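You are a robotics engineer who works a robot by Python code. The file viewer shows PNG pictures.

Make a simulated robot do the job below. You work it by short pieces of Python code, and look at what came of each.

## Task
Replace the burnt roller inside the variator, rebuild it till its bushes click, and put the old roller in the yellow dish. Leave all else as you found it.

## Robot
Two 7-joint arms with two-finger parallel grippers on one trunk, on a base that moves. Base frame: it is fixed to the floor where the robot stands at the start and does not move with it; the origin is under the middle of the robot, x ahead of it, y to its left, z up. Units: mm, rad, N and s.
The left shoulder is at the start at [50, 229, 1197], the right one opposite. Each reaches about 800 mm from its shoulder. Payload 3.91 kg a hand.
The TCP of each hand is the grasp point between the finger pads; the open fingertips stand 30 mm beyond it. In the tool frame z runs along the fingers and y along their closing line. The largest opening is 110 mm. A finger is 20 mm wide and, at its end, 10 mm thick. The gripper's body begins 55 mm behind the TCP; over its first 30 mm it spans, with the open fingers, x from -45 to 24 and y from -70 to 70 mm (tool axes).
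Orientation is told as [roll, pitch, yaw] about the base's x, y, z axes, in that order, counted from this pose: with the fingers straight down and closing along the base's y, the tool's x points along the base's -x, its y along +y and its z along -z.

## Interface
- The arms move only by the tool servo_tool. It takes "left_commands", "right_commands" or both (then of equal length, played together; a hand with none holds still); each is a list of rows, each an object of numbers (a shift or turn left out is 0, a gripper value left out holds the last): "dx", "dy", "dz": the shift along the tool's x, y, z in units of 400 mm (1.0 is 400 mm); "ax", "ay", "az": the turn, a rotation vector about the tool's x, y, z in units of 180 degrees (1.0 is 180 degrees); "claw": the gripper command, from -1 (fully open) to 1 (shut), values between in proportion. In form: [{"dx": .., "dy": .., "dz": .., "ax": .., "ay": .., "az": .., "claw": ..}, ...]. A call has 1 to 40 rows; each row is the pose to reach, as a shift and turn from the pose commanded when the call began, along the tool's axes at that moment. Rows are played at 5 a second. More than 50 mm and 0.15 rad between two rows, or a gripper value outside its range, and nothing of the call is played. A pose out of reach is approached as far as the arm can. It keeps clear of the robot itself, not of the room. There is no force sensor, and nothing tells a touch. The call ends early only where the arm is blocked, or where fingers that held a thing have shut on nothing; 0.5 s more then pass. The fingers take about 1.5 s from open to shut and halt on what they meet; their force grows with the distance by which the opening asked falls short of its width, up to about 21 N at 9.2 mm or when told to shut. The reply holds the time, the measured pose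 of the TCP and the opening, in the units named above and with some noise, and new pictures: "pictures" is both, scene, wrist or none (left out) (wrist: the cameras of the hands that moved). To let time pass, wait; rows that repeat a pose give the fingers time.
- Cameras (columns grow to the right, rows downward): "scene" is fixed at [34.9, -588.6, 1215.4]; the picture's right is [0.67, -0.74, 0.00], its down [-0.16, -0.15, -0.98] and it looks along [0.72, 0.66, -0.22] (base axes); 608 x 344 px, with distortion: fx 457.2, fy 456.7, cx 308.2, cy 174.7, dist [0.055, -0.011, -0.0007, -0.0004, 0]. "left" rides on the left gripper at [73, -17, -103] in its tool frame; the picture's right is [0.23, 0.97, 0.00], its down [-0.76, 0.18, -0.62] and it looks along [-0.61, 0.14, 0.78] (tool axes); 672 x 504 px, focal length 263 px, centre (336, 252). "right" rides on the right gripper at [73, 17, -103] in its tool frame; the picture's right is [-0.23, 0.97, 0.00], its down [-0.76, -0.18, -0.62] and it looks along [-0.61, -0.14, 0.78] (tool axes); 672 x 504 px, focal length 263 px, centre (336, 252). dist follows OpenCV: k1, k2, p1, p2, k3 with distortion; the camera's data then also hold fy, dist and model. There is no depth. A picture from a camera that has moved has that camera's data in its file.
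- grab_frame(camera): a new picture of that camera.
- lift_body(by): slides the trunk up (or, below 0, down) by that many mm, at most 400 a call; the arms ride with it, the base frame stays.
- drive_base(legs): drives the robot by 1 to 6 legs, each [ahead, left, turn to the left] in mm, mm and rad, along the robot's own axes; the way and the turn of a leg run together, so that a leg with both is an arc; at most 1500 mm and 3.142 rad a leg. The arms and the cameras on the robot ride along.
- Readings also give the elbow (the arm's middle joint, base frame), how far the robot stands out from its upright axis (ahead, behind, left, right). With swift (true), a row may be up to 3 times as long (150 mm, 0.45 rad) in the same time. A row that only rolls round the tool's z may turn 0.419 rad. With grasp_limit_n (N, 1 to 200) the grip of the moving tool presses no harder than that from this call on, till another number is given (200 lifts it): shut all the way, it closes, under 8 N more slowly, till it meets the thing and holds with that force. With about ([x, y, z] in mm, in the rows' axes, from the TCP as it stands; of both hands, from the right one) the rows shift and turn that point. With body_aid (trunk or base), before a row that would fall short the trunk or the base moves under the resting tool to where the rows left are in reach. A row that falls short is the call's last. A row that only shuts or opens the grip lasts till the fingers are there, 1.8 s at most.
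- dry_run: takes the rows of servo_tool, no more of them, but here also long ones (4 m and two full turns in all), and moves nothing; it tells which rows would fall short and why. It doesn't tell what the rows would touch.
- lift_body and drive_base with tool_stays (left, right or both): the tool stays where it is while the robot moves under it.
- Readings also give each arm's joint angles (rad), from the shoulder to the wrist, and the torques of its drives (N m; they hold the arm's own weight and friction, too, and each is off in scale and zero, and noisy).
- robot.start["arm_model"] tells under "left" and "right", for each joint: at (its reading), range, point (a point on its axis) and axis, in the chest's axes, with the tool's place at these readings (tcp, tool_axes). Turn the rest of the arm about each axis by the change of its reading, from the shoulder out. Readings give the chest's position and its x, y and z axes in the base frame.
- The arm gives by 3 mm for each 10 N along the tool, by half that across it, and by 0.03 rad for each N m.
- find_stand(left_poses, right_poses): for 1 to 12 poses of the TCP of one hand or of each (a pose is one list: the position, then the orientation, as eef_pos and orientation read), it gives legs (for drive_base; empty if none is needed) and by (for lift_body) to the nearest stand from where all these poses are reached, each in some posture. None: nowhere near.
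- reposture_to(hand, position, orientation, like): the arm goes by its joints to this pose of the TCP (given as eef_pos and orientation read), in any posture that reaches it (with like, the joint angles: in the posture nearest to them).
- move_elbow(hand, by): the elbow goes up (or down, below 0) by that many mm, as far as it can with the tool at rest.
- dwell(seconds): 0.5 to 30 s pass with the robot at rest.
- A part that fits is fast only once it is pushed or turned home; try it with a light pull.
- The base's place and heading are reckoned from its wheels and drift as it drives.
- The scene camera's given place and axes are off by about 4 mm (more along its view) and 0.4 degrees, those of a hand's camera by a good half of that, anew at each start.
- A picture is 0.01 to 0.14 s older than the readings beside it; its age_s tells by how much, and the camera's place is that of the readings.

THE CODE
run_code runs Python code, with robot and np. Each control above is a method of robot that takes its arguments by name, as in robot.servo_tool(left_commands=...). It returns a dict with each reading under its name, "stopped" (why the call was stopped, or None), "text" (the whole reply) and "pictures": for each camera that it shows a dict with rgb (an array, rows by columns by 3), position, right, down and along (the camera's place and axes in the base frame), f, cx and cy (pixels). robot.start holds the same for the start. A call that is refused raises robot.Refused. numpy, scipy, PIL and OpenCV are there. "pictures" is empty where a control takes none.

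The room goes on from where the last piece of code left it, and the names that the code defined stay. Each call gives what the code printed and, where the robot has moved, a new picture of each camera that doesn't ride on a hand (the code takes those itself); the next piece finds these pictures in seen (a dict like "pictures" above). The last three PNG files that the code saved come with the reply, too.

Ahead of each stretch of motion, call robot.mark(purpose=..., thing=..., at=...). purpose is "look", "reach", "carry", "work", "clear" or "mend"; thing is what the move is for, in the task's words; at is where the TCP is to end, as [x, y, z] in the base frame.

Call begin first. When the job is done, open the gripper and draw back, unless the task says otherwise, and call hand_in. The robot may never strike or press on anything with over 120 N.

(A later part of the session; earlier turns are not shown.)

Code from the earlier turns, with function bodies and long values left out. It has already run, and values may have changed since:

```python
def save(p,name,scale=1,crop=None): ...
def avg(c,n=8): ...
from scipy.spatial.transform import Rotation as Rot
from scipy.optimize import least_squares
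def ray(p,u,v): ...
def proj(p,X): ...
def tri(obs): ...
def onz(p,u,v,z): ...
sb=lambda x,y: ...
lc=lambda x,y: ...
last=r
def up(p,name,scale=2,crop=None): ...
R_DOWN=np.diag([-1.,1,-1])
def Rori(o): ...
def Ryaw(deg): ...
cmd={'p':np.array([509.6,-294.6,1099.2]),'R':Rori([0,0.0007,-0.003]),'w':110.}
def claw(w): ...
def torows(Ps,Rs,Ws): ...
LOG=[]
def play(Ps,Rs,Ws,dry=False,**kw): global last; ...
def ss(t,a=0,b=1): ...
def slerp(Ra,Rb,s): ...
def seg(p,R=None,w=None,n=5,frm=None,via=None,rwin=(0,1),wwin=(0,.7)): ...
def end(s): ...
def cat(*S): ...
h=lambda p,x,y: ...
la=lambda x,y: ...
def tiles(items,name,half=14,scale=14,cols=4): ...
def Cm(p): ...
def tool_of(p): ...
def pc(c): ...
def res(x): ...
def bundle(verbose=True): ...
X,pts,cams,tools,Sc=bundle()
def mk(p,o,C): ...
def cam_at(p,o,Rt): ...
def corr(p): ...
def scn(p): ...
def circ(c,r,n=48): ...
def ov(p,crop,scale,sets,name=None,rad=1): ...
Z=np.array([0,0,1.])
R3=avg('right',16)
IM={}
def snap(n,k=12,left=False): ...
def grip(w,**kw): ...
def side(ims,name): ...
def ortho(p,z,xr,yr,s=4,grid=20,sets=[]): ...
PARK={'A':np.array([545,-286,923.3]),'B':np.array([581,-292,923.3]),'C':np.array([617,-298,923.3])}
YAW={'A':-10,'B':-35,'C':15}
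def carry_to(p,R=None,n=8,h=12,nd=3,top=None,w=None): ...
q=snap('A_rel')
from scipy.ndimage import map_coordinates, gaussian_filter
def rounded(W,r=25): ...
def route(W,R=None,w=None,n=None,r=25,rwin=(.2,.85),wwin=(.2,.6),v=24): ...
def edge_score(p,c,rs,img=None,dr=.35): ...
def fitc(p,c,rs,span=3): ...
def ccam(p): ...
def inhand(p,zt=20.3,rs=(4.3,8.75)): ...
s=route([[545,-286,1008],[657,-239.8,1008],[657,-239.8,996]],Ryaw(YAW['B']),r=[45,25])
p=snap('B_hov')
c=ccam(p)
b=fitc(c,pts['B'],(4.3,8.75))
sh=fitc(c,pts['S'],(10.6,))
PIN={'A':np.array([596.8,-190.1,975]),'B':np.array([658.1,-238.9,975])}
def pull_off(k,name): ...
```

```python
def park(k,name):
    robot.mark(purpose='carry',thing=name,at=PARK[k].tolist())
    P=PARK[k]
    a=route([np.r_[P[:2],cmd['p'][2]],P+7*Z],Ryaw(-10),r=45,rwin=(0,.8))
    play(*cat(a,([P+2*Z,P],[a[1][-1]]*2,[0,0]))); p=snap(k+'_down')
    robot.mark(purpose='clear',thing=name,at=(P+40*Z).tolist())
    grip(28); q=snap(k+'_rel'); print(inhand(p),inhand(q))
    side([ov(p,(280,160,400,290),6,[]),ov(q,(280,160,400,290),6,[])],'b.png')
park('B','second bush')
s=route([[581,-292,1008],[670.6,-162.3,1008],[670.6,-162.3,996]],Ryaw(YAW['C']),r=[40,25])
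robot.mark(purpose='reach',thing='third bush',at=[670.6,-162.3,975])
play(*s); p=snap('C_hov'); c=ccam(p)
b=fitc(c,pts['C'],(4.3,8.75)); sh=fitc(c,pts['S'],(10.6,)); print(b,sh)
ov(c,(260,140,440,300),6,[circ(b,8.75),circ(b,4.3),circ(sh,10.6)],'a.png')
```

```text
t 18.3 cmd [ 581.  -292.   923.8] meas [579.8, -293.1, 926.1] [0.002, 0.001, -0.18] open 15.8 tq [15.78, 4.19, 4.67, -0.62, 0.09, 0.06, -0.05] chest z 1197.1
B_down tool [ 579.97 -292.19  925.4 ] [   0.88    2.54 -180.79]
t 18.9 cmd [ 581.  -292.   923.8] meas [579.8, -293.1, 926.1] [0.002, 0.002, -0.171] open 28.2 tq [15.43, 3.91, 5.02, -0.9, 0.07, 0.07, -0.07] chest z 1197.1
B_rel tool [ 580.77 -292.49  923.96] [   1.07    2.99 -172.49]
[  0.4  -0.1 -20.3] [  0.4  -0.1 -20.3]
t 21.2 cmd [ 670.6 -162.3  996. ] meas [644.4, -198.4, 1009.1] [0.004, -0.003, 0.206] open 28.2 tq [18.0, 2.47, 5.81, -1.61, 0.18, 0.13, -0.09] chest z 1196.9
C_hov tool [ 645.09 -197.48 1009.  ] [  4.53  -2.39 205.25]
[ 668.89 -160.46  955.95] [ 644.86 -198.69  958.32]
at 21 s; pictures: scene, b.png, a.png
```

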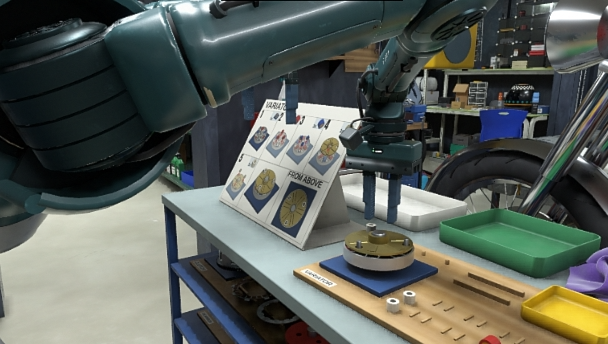

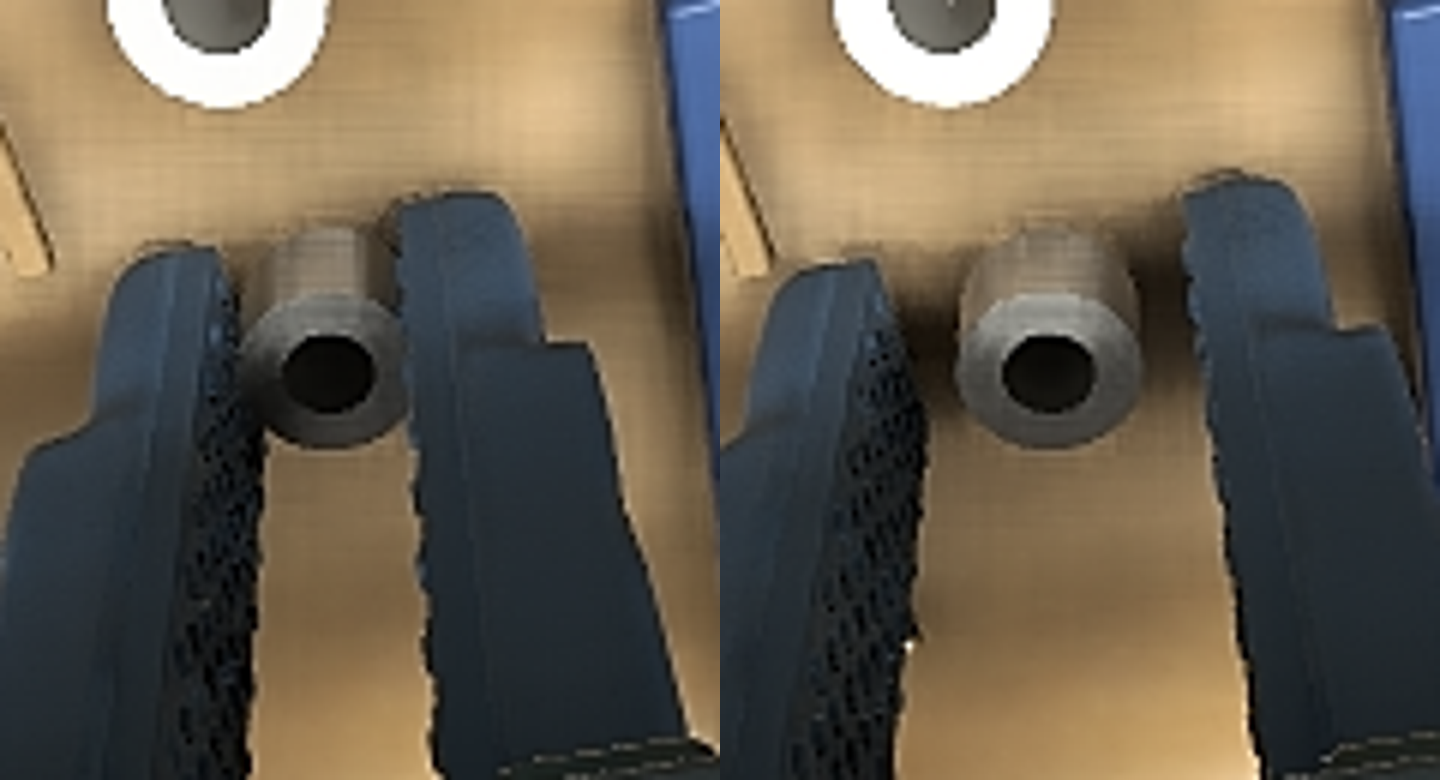

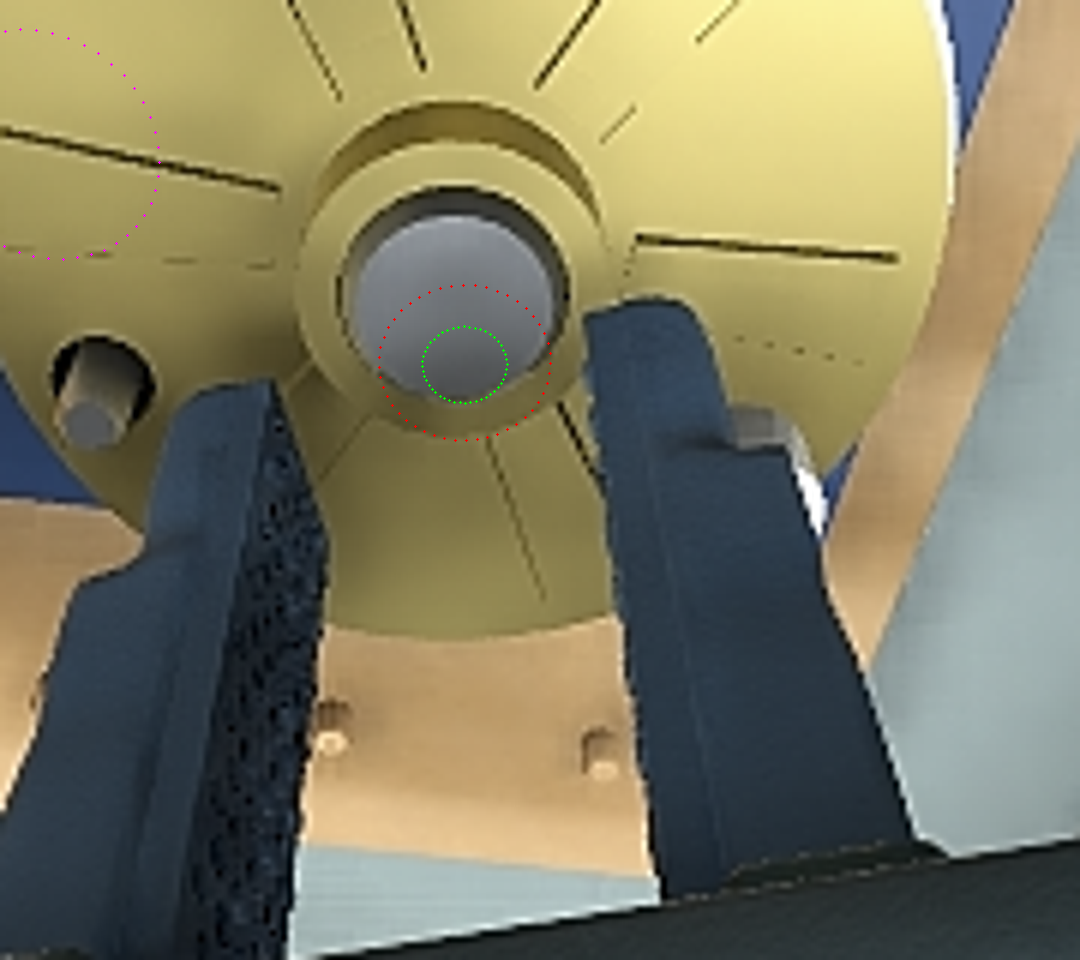

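```python
print(last['text']); print(last.keys())
print(np.array(s[0])); print([round(Rot.from_matrix(R@R_DOWN).as_euler('xyz')[2],3) for R in s[1]])
for c_,r_ in LOG: print(c_['p'],r_['right_joint angles'],r_['right_elbow'])
```

```text
clock: 21.2
left_eef_pos: [652.7, 75.7, 1150.1]
left_orientation: [-0.001, 0.0, -0.003]
left_opening: 110.0
left_joint angles: [1.908, 0.318, -1.639, 1.258, -1.278, 1.703, -2.192]
left_joint torques: [15.19, 1.74, 3.93, -1.73, 0.04, 0.02, -0.18]
left_elbow: [465.1, 307.6, 1292.1]
right_eef_pos: [644.4, -198.4, 1009.1]
right_orientation: [0.004, -0.003, 0.206]
right_opening: 28.2
right_joint angles: [-1.162, 2.56, 0.963, 1.539, -1.196, 1.227, -2.566]
right_joint torques: [18.0, 2.47, 5.81, -1.61, 0.18, 0.13, -0.09]
right_elbow: [430.1, -384.4, 1292.5]
right hand out of reach, approached as far as the arm can: row 8 (row 8: joint 1, 2 at its end (1 is at the shoulder); short by 8.0 mm and 0.017 rad)
right joints allow a turn about the tool's z of: [5.411, -0.349]
trunk travel left (down, up): [-417.0, 86.0]
robot x, y, heading: [130.3, 1.6, 0.002]
stands out: [570.0, 295.0, 371.0, 460.0]
chest position: [129.6, -0.5, 1196.9]
chest axes: [[1.0, -0.0031, -0.0001], [0.0031, 1.0, 0.0], [0.0001, 0.0, 1.0]]
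dict_keys(['stopped', 'text', 'clock', 'left_eef_pos', 'left_orientation', 'left_opening', 'left_joint angles', 'left_joint torques', 'left_elbow', 'right_eef_pos', 'right_orientation', 'right_opening', 'right_joint angles', 'right_joint torques', 'right_elbow', 'right hand out of reach, approached as far as the arm can', "right joints allow a turn about the tool's z of", 'trunk travel left (down, up)', 'robot x, y, heading', 'stands out', 'chest position', 'chest axes', 'pictures'])
[[ 581.   -292.    929.22]
 [ 581.   -292.    944.06]
 [ 581.   -292.    966.25]
 [ 584.32 -287.2   992.67]
 [ 598.82 -266.2  1007.46]
 [ 616.78 -240.2  1008.  ]
 [ 634.16 -215.05 1008.  ]
 [ 649.75 -192.49 1008.  ]
 [ 662.34 -174.26 1007.31]
 [ 669.75 -163.53 1001.12]
 [ 670.6  -162.3   996.  ]]
[np.float64(-0.175), np.float64(-0.175), np.float64(-0.159), np.float64(-0.105), np.float64(-0.026), np.float64(0.064), np.float64(0.151), np.float64(0.221), np.float64(0.259), np.float64(0.262), np.float64(0.262)]
[ 592. -193. 1020.] [-0.96, 2.55, 0.787, 1.78, -1.114, 1.114, -2.098] [405.8, -390.8, 1335.1]
[ 596.8 -190.3  975. ] [-1.084, 2.56, 0.798, 1.754, -1.208, 1.052, -2.053] [422.9, -387.4, 1311.6]
[ 596.8 -190.3  975. ] [-1.084, 2.562, 0.799, 1.754, -1.208, 1.051, -2.053] [422.9, -387.4, 1311.6]
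[ 596.8 -190.1 1008. ] [-1.019, 2.546, 0.82, 1.761, -1.157, 1.115, -2.073] [412.5, -389.0, 1324.7]
[ 545.  -286.   923.3] [-1.025, 2.299, 0.564, 1.932, -1.389, 0.923, -2.122] [368.6, -456.8, 1291.8]
[ 545.  -286.   923.3] [-1.026, 2.3, 0.564, 1.932, -1.391, 0.922, -2.121] [372.3, -456.5, 1292.5]
[ 657.  -239.8  996. ] [-1.094, 2.56, 0.778, 1.485, -1.091, 1.133, -1.899] [419.8, -391.1, 1306.0]
[ 658.1 -238.9  975. ] [-1.152, 2.56, 0.792, 1.475, -1.129, 1.105, -1.885] [429.1, -388.5, 1293.6]
[ 658.1 -238.9  975. ] [-1.152, 2.56, 0.792, 1.475, -1.127, 1.105, -1.885] [429.1, -388.5, 1293.6]
[ 658.1 -238.9 1008. ] [-1.086, 2.552, 0.805, 1.484, -1.094, 1.168, -1.895] [419.2, -389.9, 1306.9]
[ 581.  -292.   923.8] [-1.098, 2.335, 0.634, 1.782, -1.323, 0.955, -2.224] [383.3, -447.4, 1284.7]
[ 581.  -292.   923.8] [-1.098, 2.335, 0.634, 1.784, -1.323, 0.955, -2.232] [383.3, -447.4, 1284.7]
[ 670.6 -162.3  996. ] [-1.162, 2.56, 0.963, 1.539, -1.196, 1.227, -2.566] [430.1, -384.4, 1292.5]
at 21 s; pictures: none, as the robot has not moved
```

```python
AM=robot.start['arm_model']['right']; RG=np.array(AM['range'])
def fk(q,chest):
    R=np.eye(3); t=np.zeros(3); J=[]
    for i in range(7):
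        a=np.array(AM['axis'][i]); a/=np.linalg.norm(a); p=np.array(AM['point'][i]); J.append(R@p+t+chest)
        Ri=Rot.from_rotvec(a*(q[i]-AM['at'][i])).as_matrix(); t=t+R@(p-Ri@p); R=R@Ri
    return R@AM['tcp']+t+chest, R@np.array(AM['tool_axes']).T, np.array(J)
q0=np.array(last['right_joint angles']); ch=np.array(last['chest position'])
print(fk(q0,ch)[0])
def ik(p,R,q,chest,reg=1.,ez=None):
    def f(x):
        a,B,J=fk(x,chest); return np.r_[a-p,200*Rot.from_matrix(B.T@R).as_rotvec(),reg*(x-q),[] if ez is None else [(J[3][2]-ez)*.1]]
    s=least_squares(f,np.clip(q,RG[:,0]+.02,RG[:,1]-.02),bounds=(RG[:,0]+.01,RG[:,1]-.01)); return s.x,np.linalg.norm(s.fun[:6])
for ez in (1330,1290,1240,1190,1140):
    q1,e=ik(np.array([670,-162,1040]),Ryaw(15),np.array([1.9,.5,-2.0,1.4,-1.2,1.2,-2.5]),ch,ez=ez)
    path=np.array([fk(q0+(q1-q0)*t,ch)[0] for t in np.linspace(0,1,9)])
    print(ez,q1,round(e,2),fk(q1,ch)[2][3],'mid',path[4],'minz',path[:,2].min())
T={'C':([670,-162,972],15),'Cup':([670,-162,1010],15),'hub':([641,-197,975],-10),'rollL':([660,-165,945],-10),'rails':([698,-361,930],-10),'dish':([690,-480,935],-30),'spare':([540,-425,925],-10),'parkA':([545,-286,923],-10)}
for d in [(0,0,-150),(0,100,0),(20,120,0),(60,60,0),(60,90,0),(25,40,-100),(40,60,-60),(40,60,-100)]:
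    print(d,{k:round(ik(np.array(v[0]),Ryaw(v[1]),q0,ch+d)[1],1) for k,v in T.items()})
cur=dict(cmd); cmd.update(p=np.array([645,-198,1008.]),R=Rori([0,0,.206]))
play([np.array([670.6,-162.3,975])],[Ryaw(15)],[28],dry=True)
```

```text
[ 644.55 -196.37 1009.58]
1330 [ 2.09  0.38 -2.32  1.38 -0.96  1.19 -2.71] 0.01 [ 441.77 -330.49 1329.44] mid [ 540.12 -477.54  934.72] minz 909.9916165622739
1290 [ 1.94  0.47 -2.06  1.38 -1.18  1.34 -2.62] 0.0 [ 447.87 -355.47 1289.97] mid [ 530.5  -512.8   955.75] minz 919.4832916302744
1240 [ 1.74  0.53 -1.73  1.38 -1.41  1.53 -2.57] 0.0 [ 453.22 -370.   1240.45] mid [ 520.76 -540.81  976.31] minz 930.0457173135521
1190 [ 1.54  0.53 -1.41  1.38 -1.63  1.71 -2.56] 0.01 [ 456.57 -370.05 1190.9 ] mid [ 513.02 -558.91  990.23] minz 933.2230018712794
1140 [ 1.34  0.48 -1.09  1.38 -1.86  1.89 -2.6 ] 0.01 [ 457.94 -355.79 1141.42] mid [ 505.33 -573.05  997.18] minz 927.6970845971055
(0, 0, -150) {'C': np.float64(21.5), 'Cup': np.float64(23.8), 'hub': np.float64(0.0), 'rollL': np.float64(15.0), 'rails': np.float64(0.0), 'dish': np.float64(0.0), 'spare': np.float64(0.0), 'parkA': np.float64(0.0)}
(0, 100, 0) {'C': np.float64(2.8), 'Cup': np.float64(0.0), 'hub': np.float64(0.0), 'rollL': np.float64(5.7), 'rails': np.float64(25.2), 'dish': np.float64(44.9), 'spare': np.float64(0.0), 'parkA': np.float64(0.0)}
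(20, 120, 0) {'C': np.float64(0.0), 'Cup': np.float64(0.0), 'hub': np.float64(0.0), 'rollL': np.float64(0.0), 'rails': np.float64(19.8), 'dish': np.float64(40.5), 'spare': np.float64(0.0), 'parkA': np.float64(0.0)}
(60, 60, 0) {'C': np.float64(0.0), 'Cup': np.float64(0.0), 'hub': np.float64(0.0), 'rollL': np.float64(0.0), 'rails': np.float64(0.0), 'dish': np.float64(0.0), 'spare': np.float64(0.0), 'parkA': np.float64(0.0)}
(60, 90, 0) {'C': np.float64(0.0), 'Cup': np.float64(0.0), 'hub': np.float64(0.0), 'rollL': np.float64(0.0), 'rails': np.float64(0.0), 'dish': np.float64(6.6), 'spare': np.float64(0.0), 'parkA': np.float64(0.0)}
(25, 40, -100) {'C': np.float64(0.0), 'Cup': np.float64(0.0), 'hub': np.float64(0.0), 'rollL': np.float64(0.0), 'rails': np.float64(0.0), 'dish': np.float64(0.0), 'spare': np.float64(0.0), 'parkA': np.float64(0.0)}
(40, 60, -60) {'C': np.float64(0.0), 'Cup': np.float64(0.0), 'hub': np.float64(0.0), 'rollL': np.float64(0.0), 'rails': np.float64(0.0), 'dish': np.float64(0.0), 'spare': np.float64(0.0), 'parkA': np.float64(0.0)}
(40, 60, -100) {'C': np.float64(0.0), 'Cup': np.float64(0.0), 'hub': np.float64(0.0), 'rollL': np.float64(0.0), 'rails': np.float64(0.0), 'dish': np.float64(0.0), 'spare': np.float64(0.0), 'parkA': np.float64(0.0)}
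1 right hand would fall short: row 1 (row 1: joint 1, 2 at its end (1 is at the shoulder); short by 54.0 mm and 0.07 rad; another posture of the arm reaches the last pose; with body_aid the robot looks for a place from which the rows are in reach)
at 21 s; pictures: scene
```

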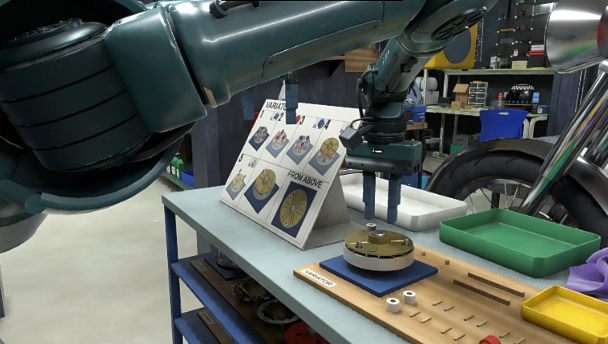

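```python
T.update({'dish':([690,-480,935],-30),'dish2':([690,-480,935],-100),'spare2':([540,-425,925],-100),'rollL2':([650,-160,940],-150),'rollL3':([650,-160,940],30),'parkAup':([545,-286,1010],-10)})
for th in (.15,.2,.25,.3):
    D=Rot.from_rotvec([0,0,-th]).as_matrix(); print(th)
    for k,v in T.items():
        q,e=ik(D@(np.array(v[0])-ch)+ch,D@Ryaw(v[1]),q0,ch); print('   ',k,round(e,1),q)
```

```text
0.15
    C 0.0 [-1.14  2.51  0.8   1.56 -1.18  1.1  -2.55]
    Cup 0.0 [-1.13  2.46  0.92  1.57 -1.21  1.23 -2.54]
    hub 0.0 [-1.11  2.35  0.82  1.71 -1.29  1.14 -2.08]
    rollL 0.0 [-1.14  2.53  0.71  1.6  -1.17  0.99 -2.1 ]
    rails 0.0 [-1.14  2.28  0.54  1.29 -1.04  1.02 -2.69]
    dish 0.0 [-1.14  2.17  0.43  1.05 -0.91  1.08 -2.7 ]
    spare 0.0 [-1.14  1.52  0.89  1.87 -1.66  1.34 -2.55]
    parkA 0.0 [-1.12  1.88  0.76  2.06 -1.63  1.17 -2.06]
    dish2 0.0 [-1.14  2.17  0.43  1.05 -0.91  1.08 -1.48]
    spare2 0.0 [-0.61  2.43 -0.41  1.87 -0.6   0.47 -1.47]
    rollL2 0.0 [-1.12  2.56  0.67  1.64 -1.16  0.95  0.37]
    rollL3 0.0 [-1.14  2.53  0.71  1.64 -1.19  0.98 -2.76]
    parkAup 0.0 [-0.96  1.82  0.9   2.1  -1.49  1.44 -2.1 ]
0.2
    C 0.0 [-1.14  2.41  0.82  1.62 -1.24  1.13 -2.51]
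    Cup 0.0 [-1.1   2.38  0.9   1.62 -1.24  1.24 -2.52]
    hub 0.0 [-1.08  2.26  0.79  1.76 -1.32  1.15 -2.06]
    rollL 0.0 [-1.14  2.43  0.73  1.65 -1.25  1.03 -2.06]
    rails 0.0 [-1.14  2.14  0.62  1.35 -1.18  1.08 -2.63]
    dish 0.0 [-1.14  2.02  0.58  1.1  -1.1   1.14 -2.64]
    spare 0.0 [-1.14  1.41  0.93  1.9  -1.7   1.39 -2.56]
    parkA 0.0 [-1.14  1.76  0.8   2.1  -1.68  1.23 -2.06]
    dish2 0.0 [-1.14  2.02  0.58  1.1  -1.1   1.14 -1.42]
    spare2 0.0 [-1.14  1.41  0.93  1.9  -1.7   1.39 -0.99]
    rollL2 0.0 [-1.03  2.56  0.52  1.69 -1.08  0.86  0.35]
    rollL3 0.0 [-1.14  2.43  0.73  1.69 -1.27  1.01 -2.71]
    parkAup 0.0 [-1.    1.7   0.97  2.14 -1.53  1.51 -2.09]
0.25
    C 0.0 [-1.14  2.31  0.84  1.67 -1.3   1.16 -2.48]
    Cup 0.0 [-1.07  2.3   0.87  1.68 -1.26  1.24 -2.49]
    hub 0.0 [-1.05  2.17  0.77  1.81 -1.36  1.17 -2.04]
    rollL 0.0 [-1.14  2.32  0.76  1.7  -1.31  1.06 -2.02]
    rails 0.0 [-1.14  2.01  0.69  1.39 -1.28  1.13 -2.6 ]
    dish 0.0 [-1.14  1.88  0.68  1.15 -1.24  1.2  -2.6 ]
    spare 0.0 [-1.14  1.31  0.97  1.92 -1.74  1.43 -2.58]
    parkA 0.0 [-1.14  1.65  0.82  2.13 -1.72  1.28 -2.07]
    dish2 0.0 [-1.14  1.88  0.68  1.15 -1.24  1.2  -1.38]
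    spare2 0.0 [-1.14  1.31  0.97  1.92 -1.74  1.43 -1.01]
    rollL2 0.0 [-0.95  2.56  0.39  1.74 -1.02  0.79  0.33]
    rollL3 0.0 [-1.14  2.32  0.75  1.74 -1.33  1.05 -2.68]
    parkAup 0.0 [-1.04  1.6   1.05  2.17 -1.56  1.57 -2.09]
0.3
    C 0.0 [-1.11  2.22  0.82  1.72 -1.33  1.17 -2.46]
    Cup 0.0 [-1.03  2.21  0.85  1.73 -1.29  1.26 -2.47]
    hub 0.0 [-1.02  2.07  0.77  1.86 -1.4   1.21 -2.01]
    rollL 0.0 [-1.13  2.23  0.76  1.75 -1.36  1.09 -1.99]
    rails 0.0 [-1.14  1.89  0.75  1.44 -1.37  1.18 -2.57]
    dish 0.0 [-1.14  1.76  0.77  1.19 -1.35  1.25 -2.58]
    spare 0.0 [-1.14  1.2   1.    1.94 -1.77  1.48 -2.61]
    parkA 0.0 [-1.14  1.53  0.85  2.16 -1.75  1.34 -2.08]
    dish2 0.0 [-1.13  1.76  0.76  1.19 -1.34  1.25 -1.36]
    spare2 0.0 [-1.14  1.2   1.    1.94 -1.77  1.48 -1.04]
    rollL2 0.0 [-0.88  2.56  0.26  1.79 -0.96  0.72  0.31]
    rollL3 0.0 [-1.14  2.22  0.77  1.79 -1.4   1.09 -2.64]
    parkAup 0.0 [-1.09  1.49  1.13  2.21 -1.58  1.62 -2.1 ]
at 21 s; pictures: none, as the robot has not moved
```

```python
robot.mark(purpose='reach',thing='third bush',at=[670.6,-162.3,975])
r=robot.drive_base(legs=[[0,0,0.2]],tool_stays='right'); last=r; print(r['text'])
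p=snap('turn',left=True); c=corr(p)
sh=fitc(c,pts['S'],(10.6,),span=8); print(sh)
ov(c,(0,0,672,400),2,[circ(pts[k],4) for k in 'ABC']+[circ(pts['S'],10.6),np.array([pts['b%d'%i] for i in range(4)])],'a.png')
```

```text
clock: 23.4
left_eef_pos: [626.2, 179.4, 1151.5]
left_orientation: [0.0, 0.001, 0.201]
left_opening: 110.0
left_joint angles: [1.908, 0.318, -1.639, 1.258, -1.278, 1.703, -2.192]
left_joint torques: [14.94, 1.81, 3.96, -1.6, 0.01, 0.03, -0.1]
left_elbow: [395.3, 365.6, 1293.5]
right_eef_pos: [644.3, -196.7, 1009.4]
right_orientation: [0.006, -0.004, 0.208]
right_opening: 28.2
right_joint angles: [-1.03, 2.241, 0.845, 1.756, -1.285, 1.237, -2.463]
right_joint torques: [14.62, 5.43, 5.98, -1.25, 0.11, 0.05, -0.06]
right_elbow: [448.4, -405.3, 1292.0]
trunk travel left (down, up): [-417.0, 86.0]
robot x, y, heading: [129.8, -0.3, 0.196]
stands out: [570.0, 295.0, 371.0, 536.0]
chest position: [129.1, -0.7, 1197.1]
chest axes: [[0.9801, 0.1987, 0.0], [-0.1987, 0.9801, 0.0001], [0.0, -0.0001, 1.0]]
turn tool [ 643.94 -197.53 1010.58] [  5.49  -4.99 209.14]
[ 642.26 -196.19  958.32]
at 23 s; pictures: scene, a.png
```

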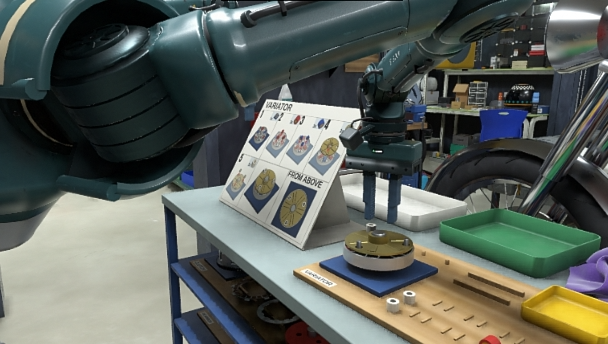

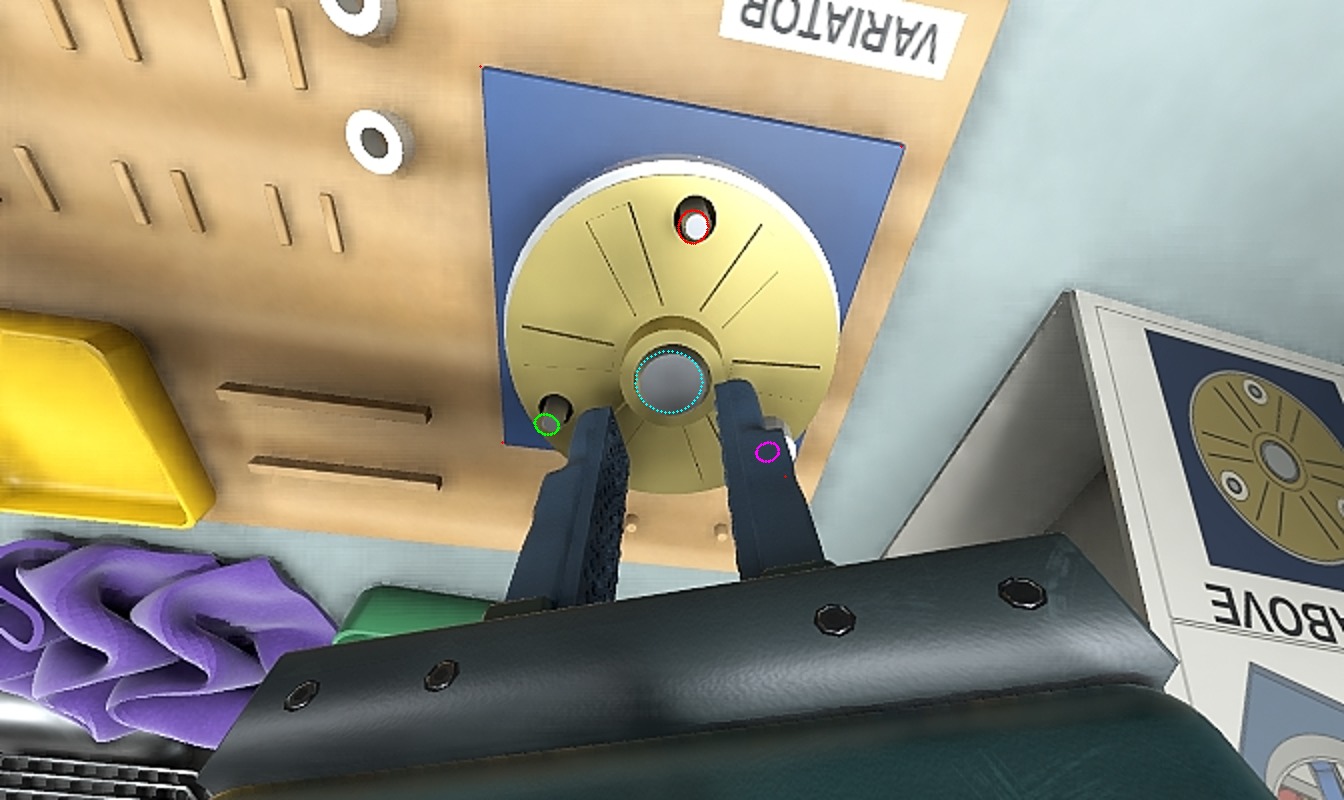

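```python
cmd.update(p=np.array([644.6,-197.5,1008.4]),R=Rori([0.005,-0.004,.208]),w=28)
def play(Ps,Rs,Ws,dry=False,**kw):
    global last
    rows=torows(Ps,Rs,Ws)
    if len(rows)>1 or dry:
        t=robot.dry_run(right_commands=rows)['text']
        if dry: print(len(rows),t); return
        assert 'every row is in reach' in t, t
    r=robot.servo_tool(right_commands=rows,**kw); last=r
    cmd.update(p=np.array(Ps[-1],float),R=Rs[-1],w=Ws[-1])
    LOG.append((dict(cmd),r))
    print('t',r['clock'],'cmd',cmd['p'],'meas',r['right_eef_pos'],r['right_orientation'],'open',r['right_opening'],'tq',r['right_joint torques'],'q',r['right_joint angles'],'chest z',r['chest position'][2])
    extra=[k for k in r if k not in robot.start and 'allow a turn' not in k]
    for k in extra: print('   ',k,':',r[k])
    if r['stopped'] or any('out of reach' in k for k in extra): raise RuntimeError(r['text'])
    return r
play(*route([[670.6,-162.3,1008],[670.6,-162.3,996]],Ryaw(YAW['C']),r=25,rwin=(0,.8))); p=snap('C_hov'); c=ccam(p)
b=fitc(c,pts['C'],(4.3,8.75),span=8); sh=fitc(c,pts['S'],(10.6,),span=8); print(b,sh)
ov(c,(260,140,440,300),6,[circ(b,8.75),circ(b,4.3),circ(sh,10.6)],'a.png')
save(p['S'],'b.png',10,(235,90,355,190))
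```

```text
t 24.6 cmd [ 670.6 -162.3  996. ] meas [670.6, -162.0, 996.9] [0.002, 0.003, 0.266] open 28.2 tq [17.25, 3.52, 5.45, -1.23, -0.04, 0.01, -0.02] q [-1.087, 2.405, 0.826, 1.618, -1.204, 1.175, -2.534] chest z 1197.3
C_hov tool [ 670.54 -161.55  997.3 ] [  3.65   0.48 263.49]
[ 670.79 -160.76  955.95] [ 642.16 -195.69  958.32]
at 25 s; pictures: scene, a.png, b.png
```

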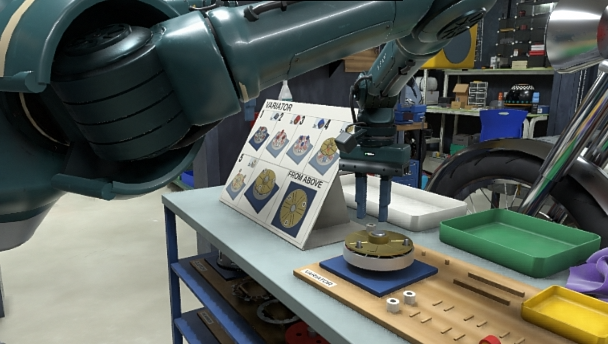

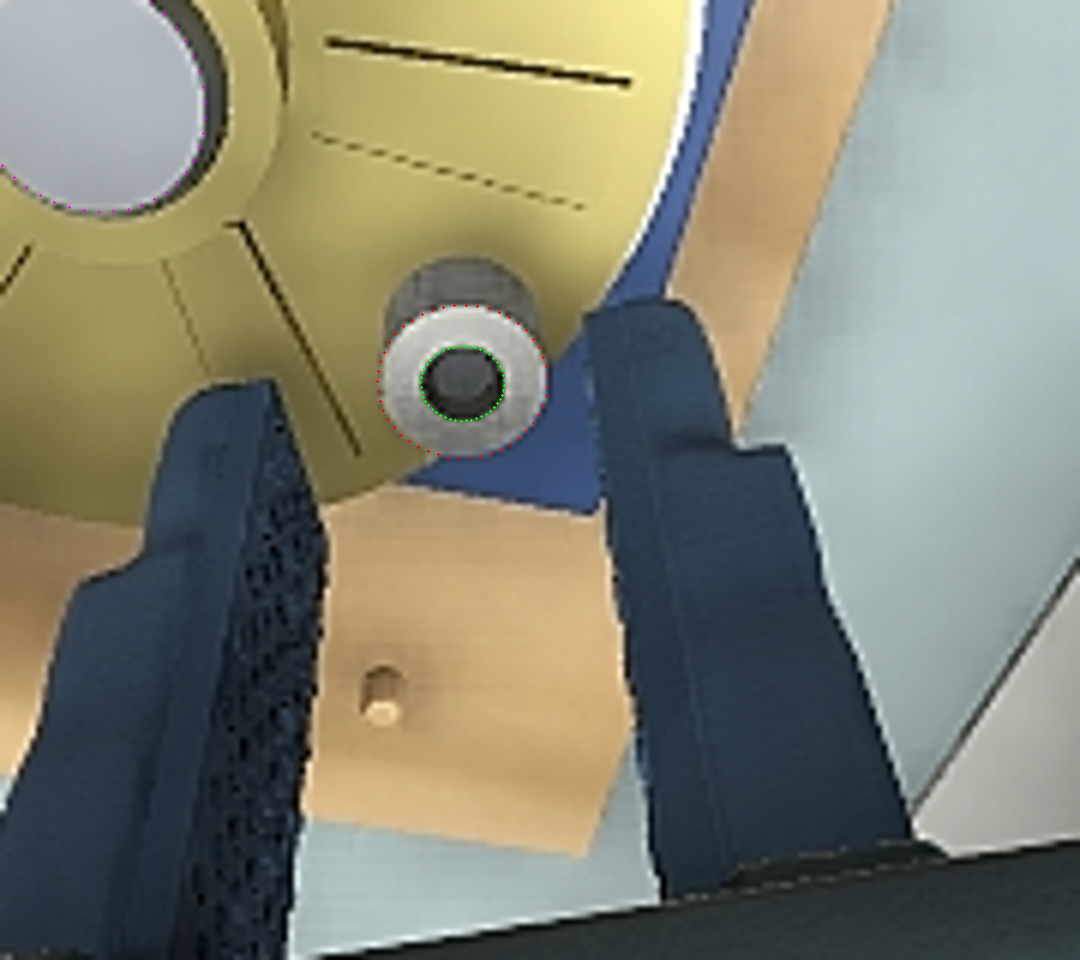

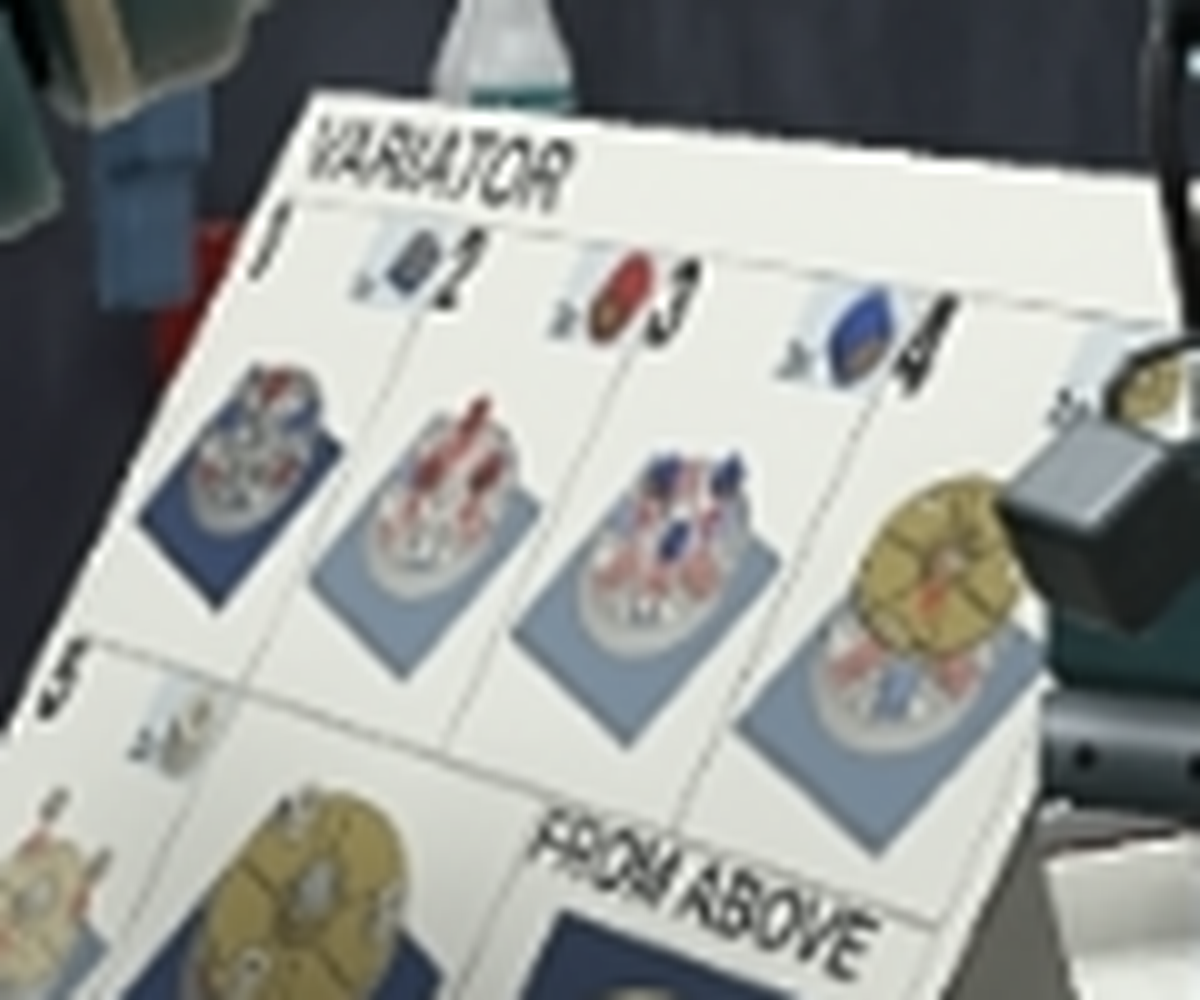

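```python
PIN['C']=np.array([670.6,-160.9,975])
pull_off('C','third bush')
assert 14<last['right_opening']<18
park('C','third bush')
HUB=np.array([642,-196.1,976])
s=route([[617,-298,1008],np.r_[HUB[:2],1008],np.r_[HUB[:2],998]],Ryaw(-10),w=46,r=[35,25],wwin=(.3,.8))
robot.mark(purpose='reach',thing='variator plate',at=HUB.tolist())
play(*s); p=snap('P_hov'); c=ccam(p)
sh=fitc(c,pts['S'],(10.6,)); hb=fitc(c,np.r_[sh[:2],955],(17,12.6)); pl=fitc(c,np.r_[sh[:2],944],(55.5,)); print(sh,hb,pl)
ov(c,(230,70,450,290),5,[circ(hb,17),circ(hb,12.6),circ(sh,10.6),circ(pl,55.5,120)],'c.png')
```

```text
t 25.6 cmd [ 670.6 -160.9  975. ] meas [669.6, -159.1, 975.9] [0.002, 0.001, 0.266] open 28.2 tq [17.08, 3.55, 5.28, -1.1, 0.0, 0.04, -0.03] q [-1.127, 2.419, 0.812, 1.611, -1.223, 1.126, -2.525] chest z 1197.3
C_pre tool [ 670.75 -159.8   974.84] [  5.13   1.   263.78]
[ -0.   -0.2 -20.3]
t 26.4 cmd [ 670.6 -160.9  975. ] meas [669.5, -159.3, 975.8] [0.002, 0.001, 0.266] open 15.9 tq [17.33, 3.63, 5.77, -1.16, 0.19, 0.01, -0.06] q [-1.126, 2.419, 0.81, 1.613, -1.223, 1.126, -2.525] chest z 1197.3
C_on tool [ 670.75 -160.07  974.84] [  4.48   1.16 263.73]
t 27.9 cmd [ 670.6 -160.9 1008. ] meas [670.4, -160.0, 1008.7] [0.002, 0.001, 0.266] open 15.9 tq [17.43, 3.62, 5.76, -1.68, 0.16, 0.13, -0.1] q [-1.059, 2.409, 0.822, 1.62, -1.185, 1.189, -2.538] chest z 1197.3
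C_up tool [ 670.77 -160.33 1008.33] [  5.08  -0.17 264.26]
[  0.1  -0.  -20.3] [ -0.   -0.  -20.3]
t 30.7 cmd [ 617.  -298.   923.8] meas [617.6, -298.0, 926.6] [0.005, 0.001, -0.171] open 15.9 tq [12.52, 7.46, 5.54, -0.83, 0.05, 0.06, -0.06] q [-0.93, 2.082, 0.449, 1.799, -1.361, 0.986, -2.265] chest z 1197.0
C_down tool [ 617.88 -299.21  926.05] [   3.87    1.17 -173.67]
t 31.2 cmd [ 617.  -298.   923.8] meas [617.3, -297.4, 925.2] [0.005, 0.001, -0.171] open 27.6 tq [13.18, 7.53, 5.07, -0.56, -0.03, 0.05, -0.03] q [-0.93, 2.082, 0.449, 1.803, -1.361, 0.986, -2.264] chest z 1197.0
C_rel tool [ 618.07 -297.41  925.2 ] [   3.1    -0.71 -173.37]
[  0.1  -0.  -20.3] [ -0.1   0.1 -20.3]
t 33.5 cmd [ 642.  -196.1  998. ] meas [640.6, -194.0, 999.6] [-0.001, -0.001, -0.171] open 44.9 tq [14.88, 5.63, 5.4, -1.75, 0.04, 0.01, -0.06] q [-0.901, 2.358, 0.604, 1.77, -1.159, 1.073, -2.117] chest z 1197.0
P_hov tool [ 641.36 -193.5   999.32] [   1.29   -3.28 -171.36]
[ 643.16 -197.09  958.32] [ 643.26 -197.09  955.  ] [ 639.66 -195.59  944.  ]
at 33 s; pictures: scene, a.png, b.png, c.png
```

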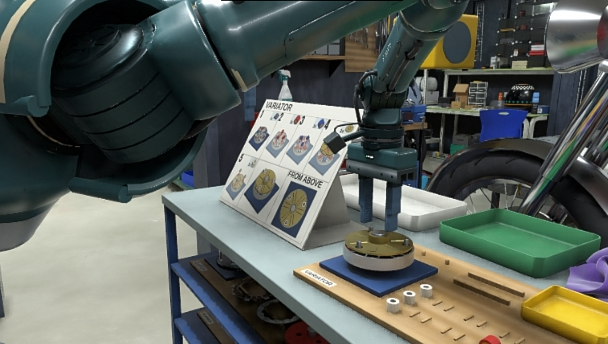

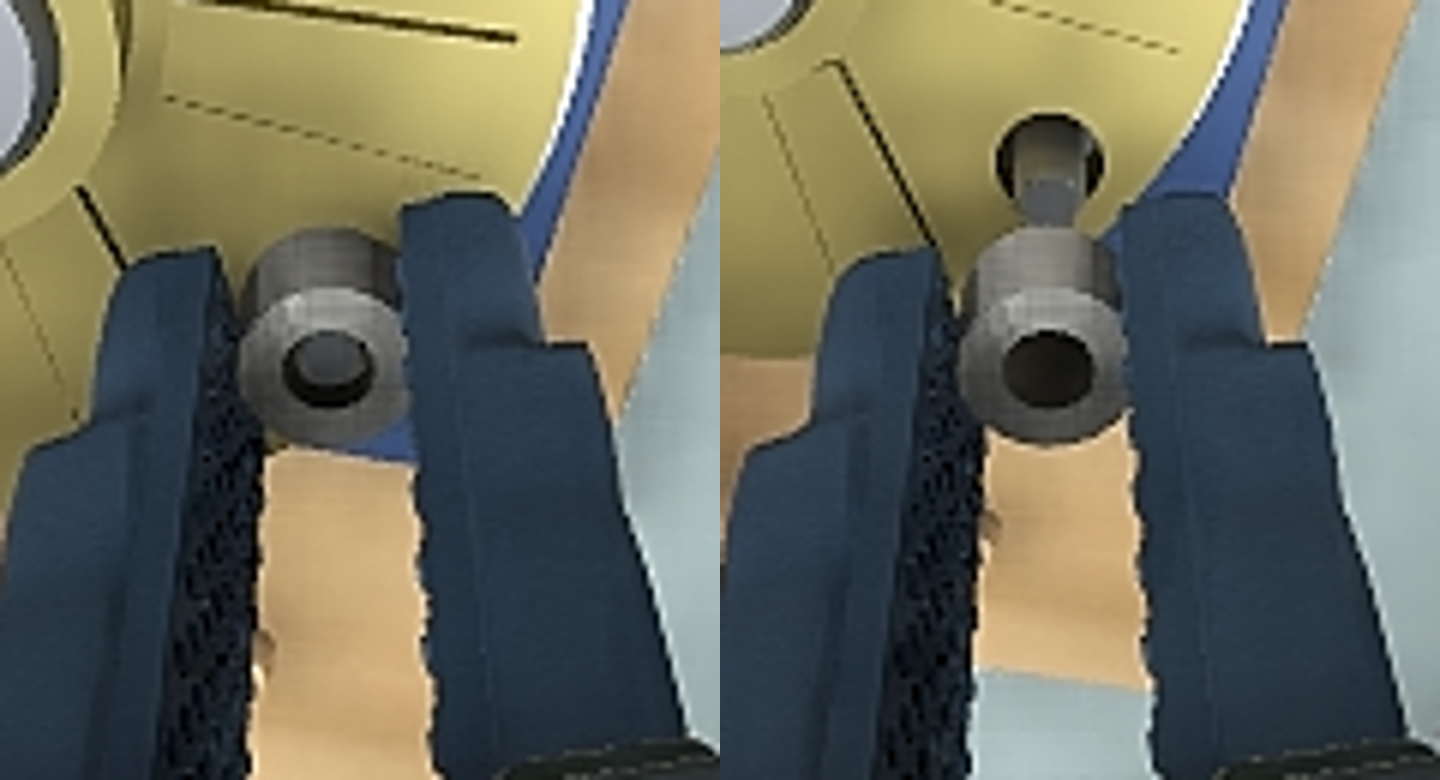

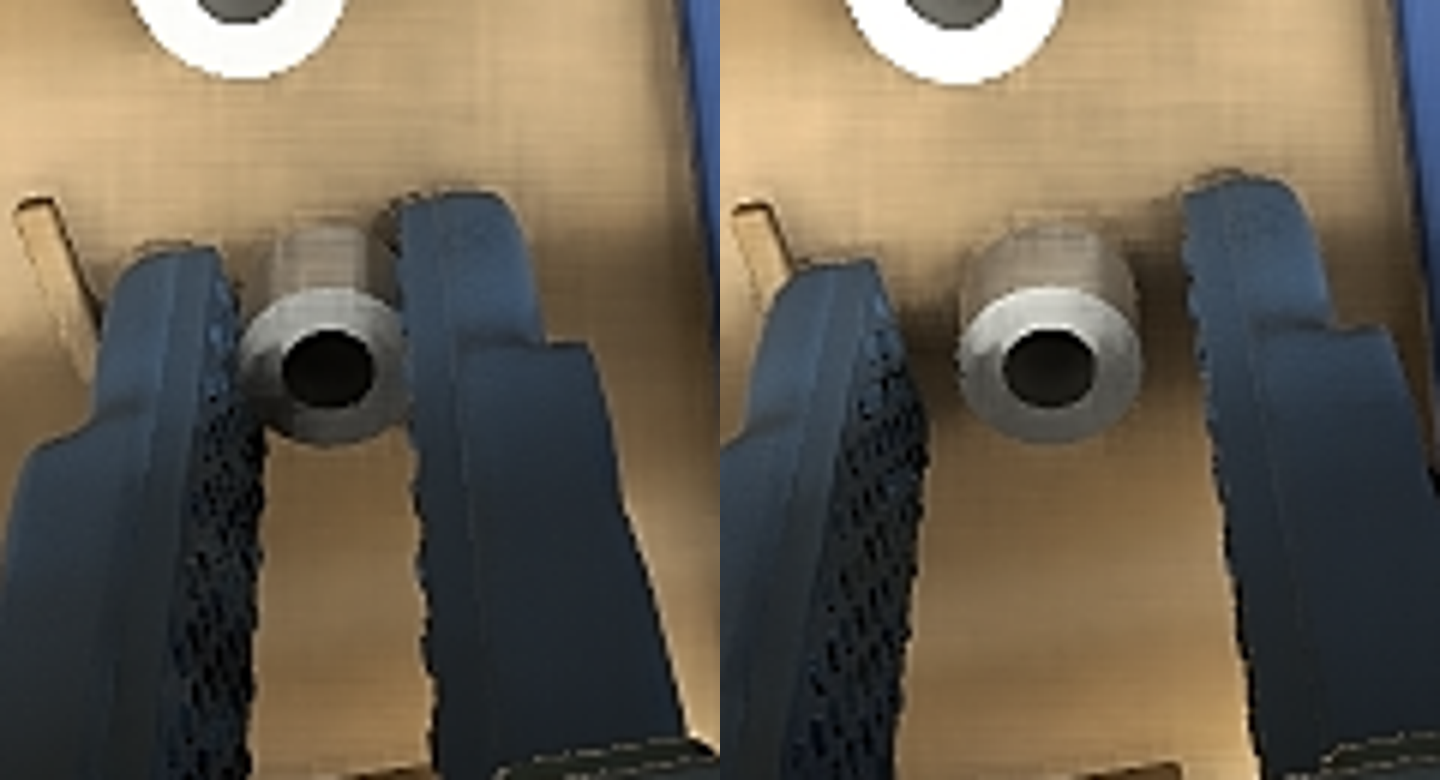

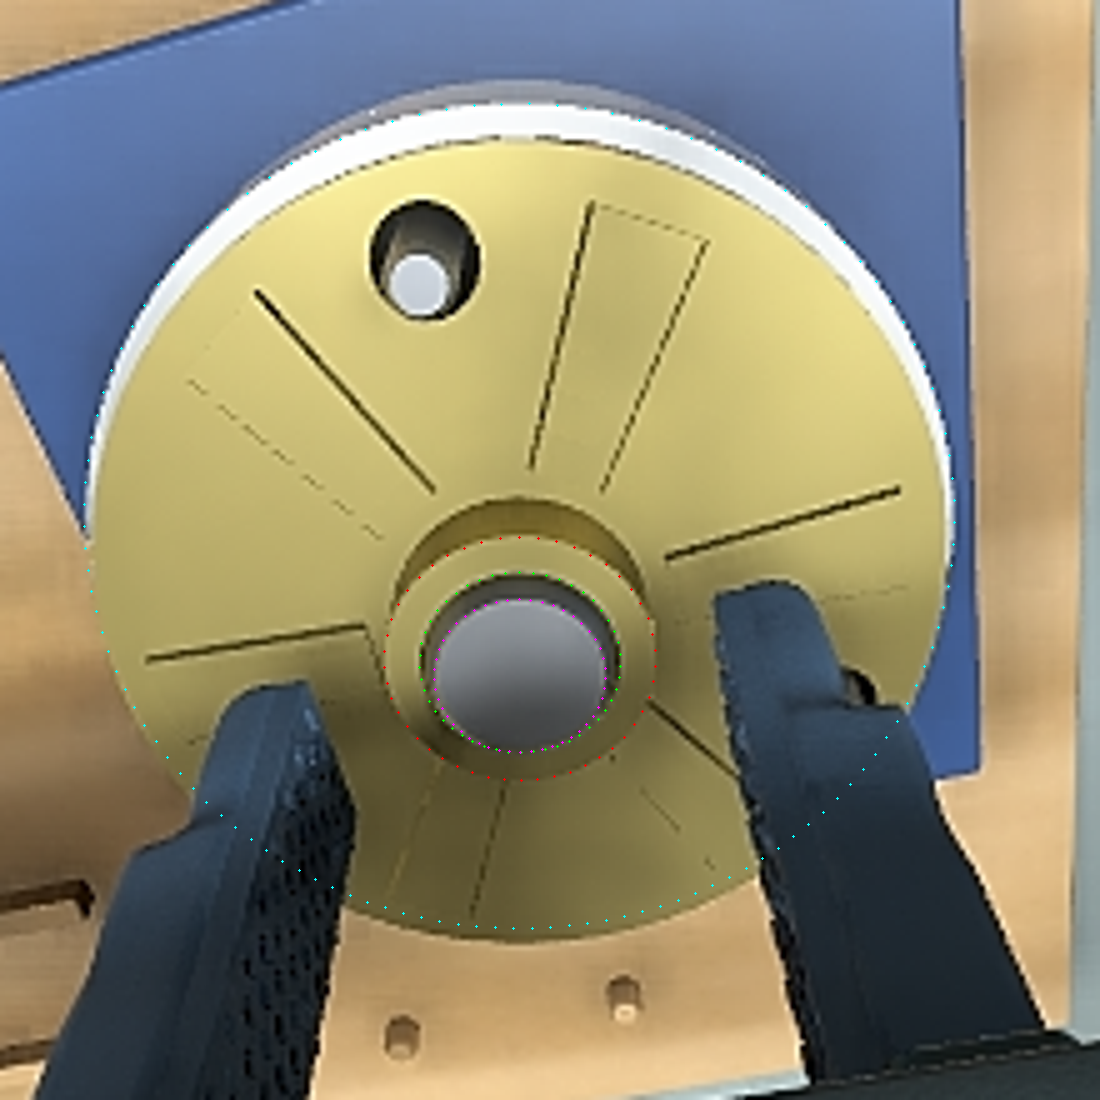

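```python
HUB=np.array([642.7,-197.0,975.0])
robot.mark(purpose='reach',thing='variator plate',at=HUB.tolist())
play(*seg(HUB,n=3,via=[HUB+12*Z])); a=snap('P_pre'); e=inhand(a,18,(10.6,)); print(e)
assert np.linalg.norm(e[:2])<2
robot.mark(purpose='work',thing='variator plate',at=(HUB+42*Z).tolist())
grip(0); p=snap('P_on')
play(*seg(HUB+42*Z,n=8)); q=snap('P_up')
print(inhand(p,21.3,(17,12.6)),inhand(q,21.3,(17,12.6)))
side([ov(p,(210,70,470,310),3,[]),ov(q,(210,70,470,310),3,[])],'a.png'); ov(q['S'],(330,190,430,285),11,[],'b.png')
```

```text
t 34.4 cmd [ 642.7 -197.   975. ] meas [641.7, -196.0, 976.0] [-0.001, -0.001, -0.171] open 44.9 tq [15.81, 5.27, 4.74, -1.14, -0.05, 0.02, -0.03] q [-0.955, 2.367, 0.59, 1.759, -1.187, 1.019, -2.112] chest z 1197.0
P_pre tool [ 642.41 -194.57  974.41] [   1.09   -1.8  -170.97]
[  0.5   0.5 -18. ]
t 35.2 cmd [ 642.7 -197.   975. ] meas [641.8, -195.7, 977.2] [-0.001, -0.001, -0.171] open 33.7 tq [14.89, 4.85, 4.69, -1.36, 0.08, 0.08, -0.06] q [-0.953, 2.367, 0.59, 1.761, -1.185, 1.021, -2.112] chest z 1197.0
P_on tool [ 642.08 -195.56  975.34] [   0.37   -2.04 -172.62]
t 37.1 cmd [ 642.7 -197.  1017. ] meas [641.9, -195.5, 1017.9] [-0.001, -0.001, -0.171] open 33.5 tq [17.11, 6.18, 6.07, -1.75, 0.16, 0.14, -0.06] q [-0.86, 2.354, 0.609, 1.765, -1.131, 1.115, -2.136] chest z 1197.0
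P_up tool [ 643.32 -195.63 1017.39] [  -1.03   -3.69 -172.6 ]
[  0.3  -0.1 -21.3] [  0.2  -0.1 -21.3]
at 37 s; pictures: scene, a.png, b.png
```

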